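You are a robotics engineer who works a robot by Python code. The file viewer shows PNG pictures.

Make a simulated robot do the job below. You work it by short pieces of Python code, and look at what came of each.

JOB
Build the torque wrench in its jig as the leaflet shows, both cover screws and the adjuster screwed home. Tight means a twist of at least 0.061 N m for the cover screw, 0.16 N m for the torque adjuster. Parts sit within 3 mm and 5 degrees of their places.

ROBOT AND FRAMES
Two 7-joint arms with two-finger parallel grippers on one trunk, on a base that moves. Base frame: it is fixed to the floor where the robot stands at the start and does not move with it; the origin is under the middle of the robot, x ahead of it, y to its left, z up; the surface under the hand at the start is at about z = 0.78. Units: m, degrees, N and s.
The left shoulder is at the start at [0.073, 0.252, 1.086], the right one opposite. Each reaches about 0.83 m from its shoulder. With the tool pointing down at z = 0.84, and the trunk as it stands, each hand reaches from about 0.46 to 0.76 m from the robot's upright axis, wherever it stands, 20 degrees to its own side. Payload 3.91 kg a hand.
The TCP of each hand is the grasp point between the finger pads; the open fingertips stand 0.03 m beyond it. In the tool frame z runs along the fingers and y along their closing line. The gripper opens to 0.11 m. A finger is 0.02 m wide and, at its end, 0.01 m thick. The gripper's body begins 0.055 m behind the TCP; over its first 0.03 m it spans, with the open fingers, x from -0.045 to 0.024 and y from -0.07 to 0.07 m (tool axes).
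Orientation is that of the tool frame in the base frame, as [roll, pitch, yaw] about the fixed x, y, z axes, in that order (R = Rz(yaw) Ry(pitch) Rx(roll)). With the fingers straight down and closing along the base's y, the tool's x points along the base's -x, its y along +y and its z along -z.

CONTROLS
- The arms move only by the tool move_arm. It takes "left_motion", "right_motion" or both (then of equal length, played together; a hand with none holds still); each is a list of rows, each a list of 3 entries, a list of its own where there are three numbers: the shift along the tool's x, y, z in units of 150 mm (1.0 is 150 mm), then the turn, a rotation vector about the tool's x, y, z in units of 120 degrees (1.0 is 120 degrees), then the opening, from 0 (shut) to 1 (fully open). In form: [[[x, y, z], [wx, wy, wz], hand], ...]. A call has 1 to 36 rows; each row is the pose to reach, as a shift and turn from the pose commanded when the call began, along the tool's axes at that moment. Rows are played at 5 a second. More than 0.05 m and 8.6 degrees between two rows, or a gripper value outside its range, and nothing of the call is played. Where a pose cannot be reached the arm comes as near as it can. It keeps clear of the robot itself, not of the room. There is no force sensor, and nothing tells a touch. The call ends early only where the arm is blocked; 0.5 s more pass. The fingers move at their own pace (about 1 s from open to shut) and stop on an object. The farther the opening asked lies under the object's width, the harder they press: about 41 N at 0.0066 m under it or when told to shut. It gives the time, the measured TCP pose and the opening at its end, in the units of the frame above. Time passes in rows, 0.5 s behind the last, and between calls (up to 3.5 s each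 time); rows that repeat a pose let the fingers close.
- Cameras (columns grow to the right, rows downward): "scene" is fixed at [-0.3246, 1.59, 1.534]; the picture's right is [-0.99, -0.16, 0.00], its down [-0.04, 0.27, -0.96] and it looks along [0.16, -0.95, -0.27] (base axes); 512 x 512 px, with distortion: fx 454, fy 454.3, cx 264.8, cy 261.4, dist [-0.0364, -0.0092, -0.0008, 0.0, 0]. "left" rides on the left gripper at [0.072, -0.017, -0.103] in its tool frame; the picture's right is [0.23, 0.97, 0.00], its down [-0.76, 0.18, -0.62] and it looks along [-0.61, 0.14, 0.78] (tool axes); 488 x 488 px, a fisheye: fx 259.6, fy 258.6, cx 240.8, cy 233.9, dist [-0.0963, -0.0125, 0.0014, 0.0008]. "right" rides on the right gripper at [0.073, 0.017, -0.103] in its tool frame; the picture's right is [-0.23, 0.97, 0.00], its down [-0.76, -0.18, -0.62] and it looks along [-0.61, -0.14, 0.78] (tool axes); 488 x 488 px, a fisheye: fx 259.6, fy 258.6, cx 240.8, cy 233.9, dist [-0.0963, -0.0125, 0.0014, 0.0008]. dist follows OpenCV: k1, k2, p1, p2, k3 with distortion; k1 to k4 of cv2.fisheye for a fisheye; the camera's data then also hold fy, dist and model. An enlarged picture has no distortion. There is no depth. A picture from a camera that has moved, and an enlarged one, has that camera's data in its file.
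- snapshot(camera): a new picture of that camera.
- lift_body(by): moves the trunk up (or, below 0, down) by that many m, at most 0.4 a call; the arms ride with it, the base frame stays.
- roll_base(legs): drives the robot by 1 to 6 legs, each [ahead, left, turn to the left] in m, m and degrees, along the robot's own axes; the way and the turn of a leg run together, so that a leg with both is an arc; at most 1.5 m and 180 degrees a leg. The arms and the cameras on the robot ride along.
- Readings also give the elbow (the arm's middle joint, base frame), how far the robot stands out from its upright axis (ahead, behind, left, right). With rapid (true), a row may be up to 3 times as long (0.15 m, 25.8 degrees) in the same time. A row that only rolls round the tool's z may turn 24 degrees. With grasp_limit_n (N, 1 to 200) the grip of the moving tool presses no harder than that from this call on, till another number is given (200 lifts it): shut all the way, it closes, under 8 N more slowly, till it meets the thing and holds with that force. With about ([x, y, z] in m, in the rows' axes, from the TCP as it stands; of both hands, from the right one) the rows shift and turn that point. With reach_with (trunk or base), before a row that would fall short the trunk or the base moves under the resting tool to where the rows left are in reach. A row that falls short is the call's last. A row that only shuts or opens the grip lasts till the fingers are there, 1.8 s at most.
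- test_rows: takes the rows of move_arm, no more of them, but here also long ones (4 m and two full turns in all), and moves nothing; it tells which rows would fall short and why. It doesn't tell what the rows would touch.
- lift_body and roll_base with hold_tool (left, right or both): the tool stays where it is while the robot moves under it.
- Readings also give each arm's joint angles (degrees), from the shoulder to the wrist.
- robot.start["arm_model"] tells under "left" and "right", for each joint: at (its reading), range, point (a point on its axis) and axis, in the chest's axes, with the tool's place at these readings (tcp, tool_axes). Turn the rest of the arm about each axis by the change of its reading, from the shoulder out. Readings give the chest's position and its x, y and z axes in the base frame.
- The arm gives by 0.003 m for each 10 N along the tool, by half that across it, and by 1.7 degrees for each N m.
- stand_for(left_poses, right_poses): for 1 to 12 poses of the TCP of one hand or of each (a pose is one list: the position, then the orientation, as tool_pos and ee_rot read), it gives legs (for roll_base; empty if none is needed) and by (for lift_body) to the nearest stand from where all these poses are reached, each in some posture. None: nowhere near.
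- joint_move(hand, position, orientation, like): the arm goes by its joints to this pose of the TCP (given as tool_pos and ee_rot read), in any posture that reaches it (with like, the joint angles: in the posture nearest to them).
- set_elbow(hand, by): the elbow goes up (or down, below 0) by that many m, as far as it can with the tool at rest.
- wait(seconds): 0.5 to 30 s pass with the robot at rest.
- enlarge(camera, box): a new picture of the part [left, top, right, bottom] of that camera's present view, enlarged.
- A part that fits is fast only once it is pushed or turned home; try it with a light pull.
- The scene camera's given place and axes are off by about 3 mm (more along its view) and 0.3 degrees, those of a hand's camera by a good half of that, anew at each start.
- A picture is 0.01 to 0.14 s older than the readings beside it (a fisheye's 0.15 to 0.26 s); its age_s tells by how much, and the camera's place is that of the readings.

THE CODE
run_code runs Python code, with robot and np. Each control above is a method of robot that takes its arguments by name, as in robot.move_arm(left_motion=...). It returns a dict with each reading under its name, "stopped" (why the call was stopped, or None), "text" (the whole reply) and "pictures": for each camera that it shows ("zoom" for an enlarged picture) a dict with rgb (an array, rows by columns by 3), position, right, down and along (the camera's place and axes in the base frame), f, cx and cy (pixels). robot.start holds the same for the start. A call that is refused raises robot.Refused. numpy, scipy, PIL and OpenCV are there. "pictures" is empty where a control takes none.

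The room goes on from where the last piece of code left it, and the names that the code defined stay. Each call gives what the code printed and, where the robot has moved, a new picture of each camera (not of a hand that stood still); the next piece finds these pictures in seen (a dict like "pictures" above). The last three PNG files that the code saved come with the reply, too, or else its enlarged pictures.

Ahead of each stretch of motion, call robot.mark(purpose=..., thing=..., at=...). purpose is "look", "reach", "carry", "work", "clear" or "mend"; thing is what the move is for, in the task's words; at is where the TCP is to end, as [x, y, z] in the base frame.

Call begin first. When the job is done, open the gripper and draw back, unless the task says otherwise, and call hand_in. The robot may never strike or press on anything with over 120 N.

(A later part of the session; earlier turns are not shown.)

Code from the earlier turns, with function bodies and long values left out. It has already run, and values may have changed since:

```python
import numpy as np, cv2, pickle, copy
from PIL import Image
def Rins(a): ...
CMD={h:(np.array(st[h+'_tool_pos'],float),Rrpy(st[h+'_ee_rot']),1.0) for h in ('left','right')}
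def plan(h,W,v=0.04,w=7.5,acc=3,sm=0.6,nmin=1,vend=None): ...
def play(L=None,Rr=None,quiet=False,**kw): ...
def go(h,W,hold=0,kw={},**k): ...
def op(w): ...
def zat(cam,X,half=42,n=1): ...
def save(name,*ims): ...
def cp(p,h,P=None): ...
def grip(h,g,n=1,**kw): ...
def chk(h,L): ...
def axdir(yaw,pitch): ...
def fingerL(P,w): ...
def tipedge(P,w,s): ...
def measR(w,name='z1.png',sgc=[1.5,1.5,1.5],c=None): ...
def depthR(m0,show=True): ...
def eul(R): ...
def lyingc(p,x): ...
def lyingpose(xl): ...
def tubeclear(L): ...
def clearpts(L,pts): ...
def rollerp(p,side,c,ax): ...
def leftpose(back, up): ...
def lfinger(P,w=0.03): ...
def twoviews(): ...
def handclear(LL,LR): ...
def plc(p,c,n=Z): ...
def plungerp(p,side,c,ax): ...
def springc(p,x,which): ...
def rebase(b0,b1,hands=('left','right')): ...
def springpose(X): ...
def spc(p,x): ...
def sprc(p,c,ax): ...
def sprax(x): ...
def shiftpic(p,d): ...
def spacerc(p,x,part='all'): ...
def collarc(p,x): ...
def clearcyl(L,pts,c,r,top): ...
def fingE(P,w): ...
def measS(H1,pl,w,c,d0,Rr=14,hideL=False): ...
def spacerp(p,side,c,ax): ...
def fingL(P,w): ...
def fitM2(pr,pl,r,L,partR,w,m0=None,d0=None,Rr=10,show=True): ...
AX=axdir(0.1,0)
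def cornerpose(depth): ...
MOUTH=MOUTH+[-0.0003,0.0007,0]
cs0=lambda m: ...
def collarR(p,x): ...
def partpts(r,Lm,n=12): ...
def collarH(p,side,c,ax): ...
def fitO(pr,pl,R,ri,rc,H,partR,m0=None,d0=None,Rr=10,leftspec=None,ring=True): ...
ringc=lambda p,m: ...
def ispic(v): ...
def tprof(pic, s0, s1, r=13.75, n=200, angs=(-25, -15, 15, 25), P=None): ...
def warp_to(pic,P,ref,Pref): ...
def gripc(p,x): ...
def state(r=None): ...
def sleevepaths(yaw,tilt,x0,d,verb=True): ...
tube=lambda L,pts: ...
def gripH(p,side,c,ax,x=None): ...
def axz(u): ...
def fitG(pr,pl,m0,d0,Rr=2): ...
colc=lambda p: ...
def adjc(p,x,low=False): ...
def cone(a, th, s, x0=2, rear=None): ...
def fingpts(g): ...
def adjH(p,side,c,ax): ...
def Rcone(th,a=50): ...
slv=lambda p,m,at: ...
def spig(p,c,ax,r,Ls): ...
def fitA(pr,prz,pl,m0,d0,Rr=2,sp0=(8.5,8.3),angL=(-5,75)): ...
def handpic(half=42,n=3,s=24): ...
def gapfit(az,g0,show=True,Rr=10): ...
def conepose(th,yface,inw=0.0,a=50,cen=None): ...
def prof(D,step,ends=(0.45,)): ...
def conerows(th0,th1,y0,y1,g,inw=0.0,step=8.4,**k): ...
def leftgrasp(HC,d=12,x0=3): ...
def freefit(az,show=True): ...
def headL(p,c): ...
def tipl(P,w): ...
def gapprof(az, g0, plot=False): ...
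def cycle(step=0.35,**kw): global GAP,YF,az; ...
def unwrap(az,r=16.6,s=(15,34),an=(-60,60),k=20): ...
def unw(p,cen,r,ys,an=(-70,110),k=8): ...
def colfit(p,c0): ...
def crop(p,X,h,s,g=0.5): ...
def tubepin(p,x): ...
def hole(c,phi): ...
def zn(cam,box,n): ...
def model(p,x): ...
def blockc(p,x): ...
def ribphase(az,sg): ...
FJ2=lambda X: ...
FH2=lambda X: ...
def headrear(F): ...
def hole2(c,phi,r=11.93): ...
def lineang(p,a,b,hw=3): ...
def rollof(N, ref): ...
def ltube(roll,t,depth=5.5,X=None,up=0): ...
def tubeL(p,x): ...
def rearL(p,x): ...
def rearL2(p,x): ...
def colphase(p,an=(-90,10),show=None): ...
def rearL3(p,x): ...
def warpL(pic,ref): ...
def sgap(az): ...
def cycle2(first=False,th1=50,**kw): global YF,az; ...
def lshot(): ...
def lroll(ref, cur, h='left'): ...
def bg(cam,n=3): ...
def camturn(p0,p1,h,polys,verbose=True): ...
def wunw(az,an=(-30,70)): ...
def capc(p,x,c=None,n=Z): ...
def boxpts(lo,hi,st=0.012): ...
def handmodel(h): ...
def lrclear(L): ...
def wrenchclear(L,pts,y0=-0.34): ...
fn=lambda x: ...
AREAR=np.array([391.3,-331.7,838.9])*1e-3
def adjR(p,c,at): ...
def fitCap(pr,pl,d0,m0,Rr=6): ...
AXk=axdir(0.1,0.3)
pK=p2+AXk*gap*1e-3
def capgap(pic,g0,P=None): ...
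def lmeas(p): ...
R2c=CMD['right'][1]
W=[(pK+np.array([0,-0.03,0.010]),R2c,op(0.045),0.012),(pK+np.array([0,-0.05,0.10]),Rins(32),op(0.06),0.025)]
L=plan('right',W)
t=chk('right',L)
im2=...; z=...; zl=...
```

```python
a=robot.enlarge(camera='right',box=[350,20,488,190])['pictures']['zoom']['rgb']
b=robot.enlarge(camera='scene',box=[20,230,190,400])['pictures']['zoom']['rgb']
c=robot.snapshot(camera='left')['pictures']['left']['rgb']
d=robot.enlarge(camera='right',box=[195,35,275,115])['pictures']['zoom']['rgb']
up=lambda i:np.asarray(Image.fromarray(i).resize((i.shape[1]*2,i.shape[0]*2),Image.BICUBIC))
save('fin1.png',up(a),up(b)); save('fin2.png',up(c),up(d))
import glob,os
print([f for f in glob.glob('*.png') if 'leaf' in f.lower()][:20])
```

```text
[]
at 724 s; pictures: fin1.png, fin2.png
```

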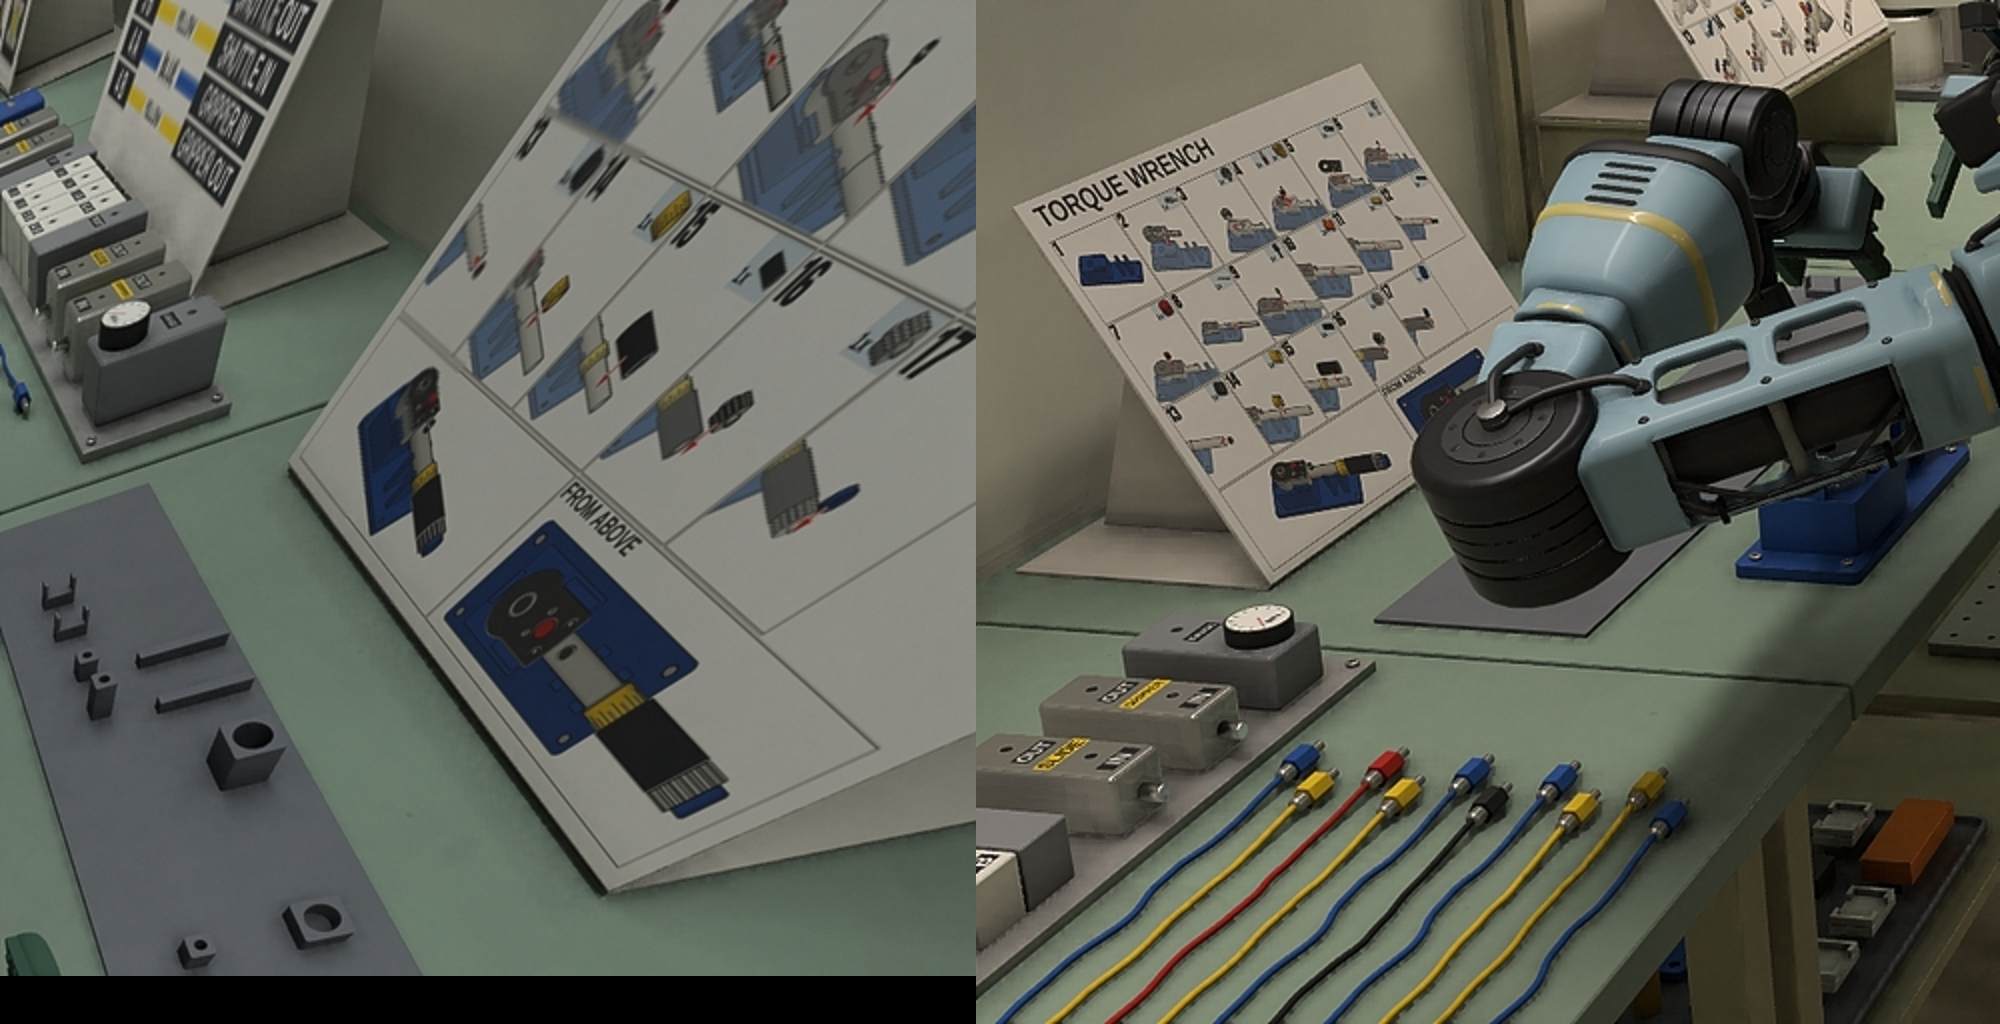

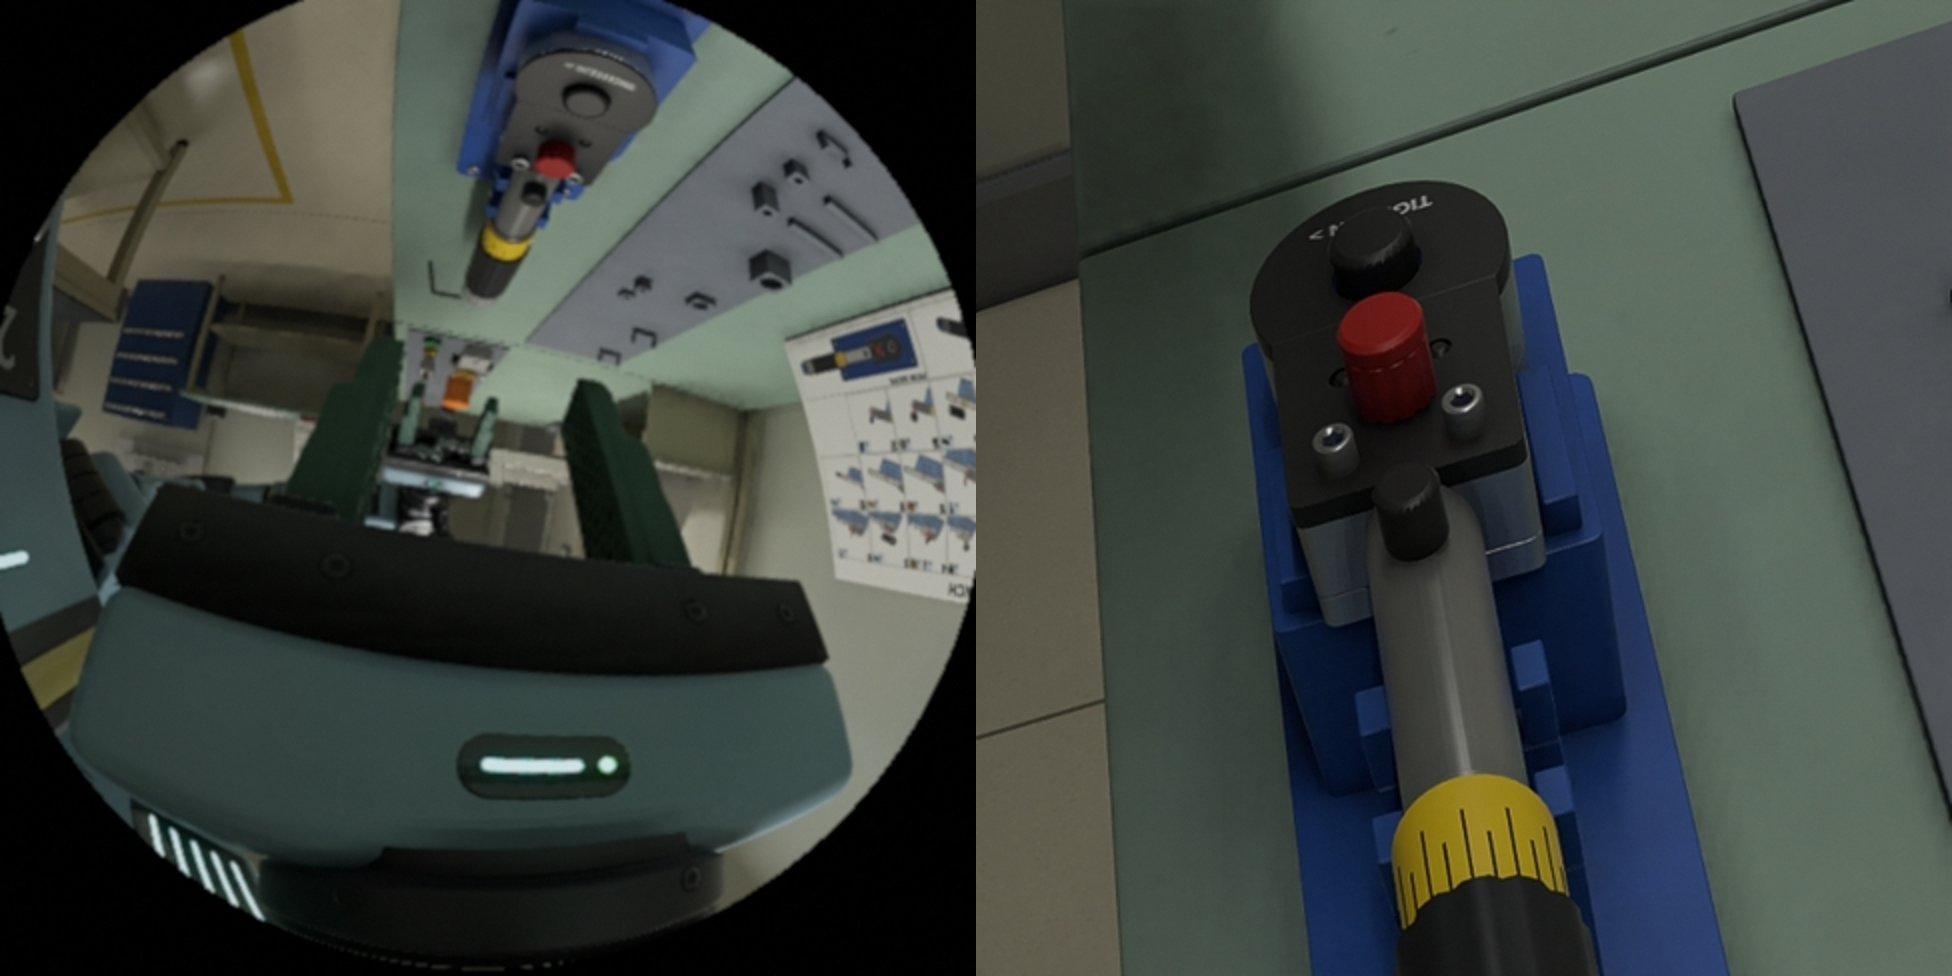

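Request:
hand_in()

```text
Handed in.
```

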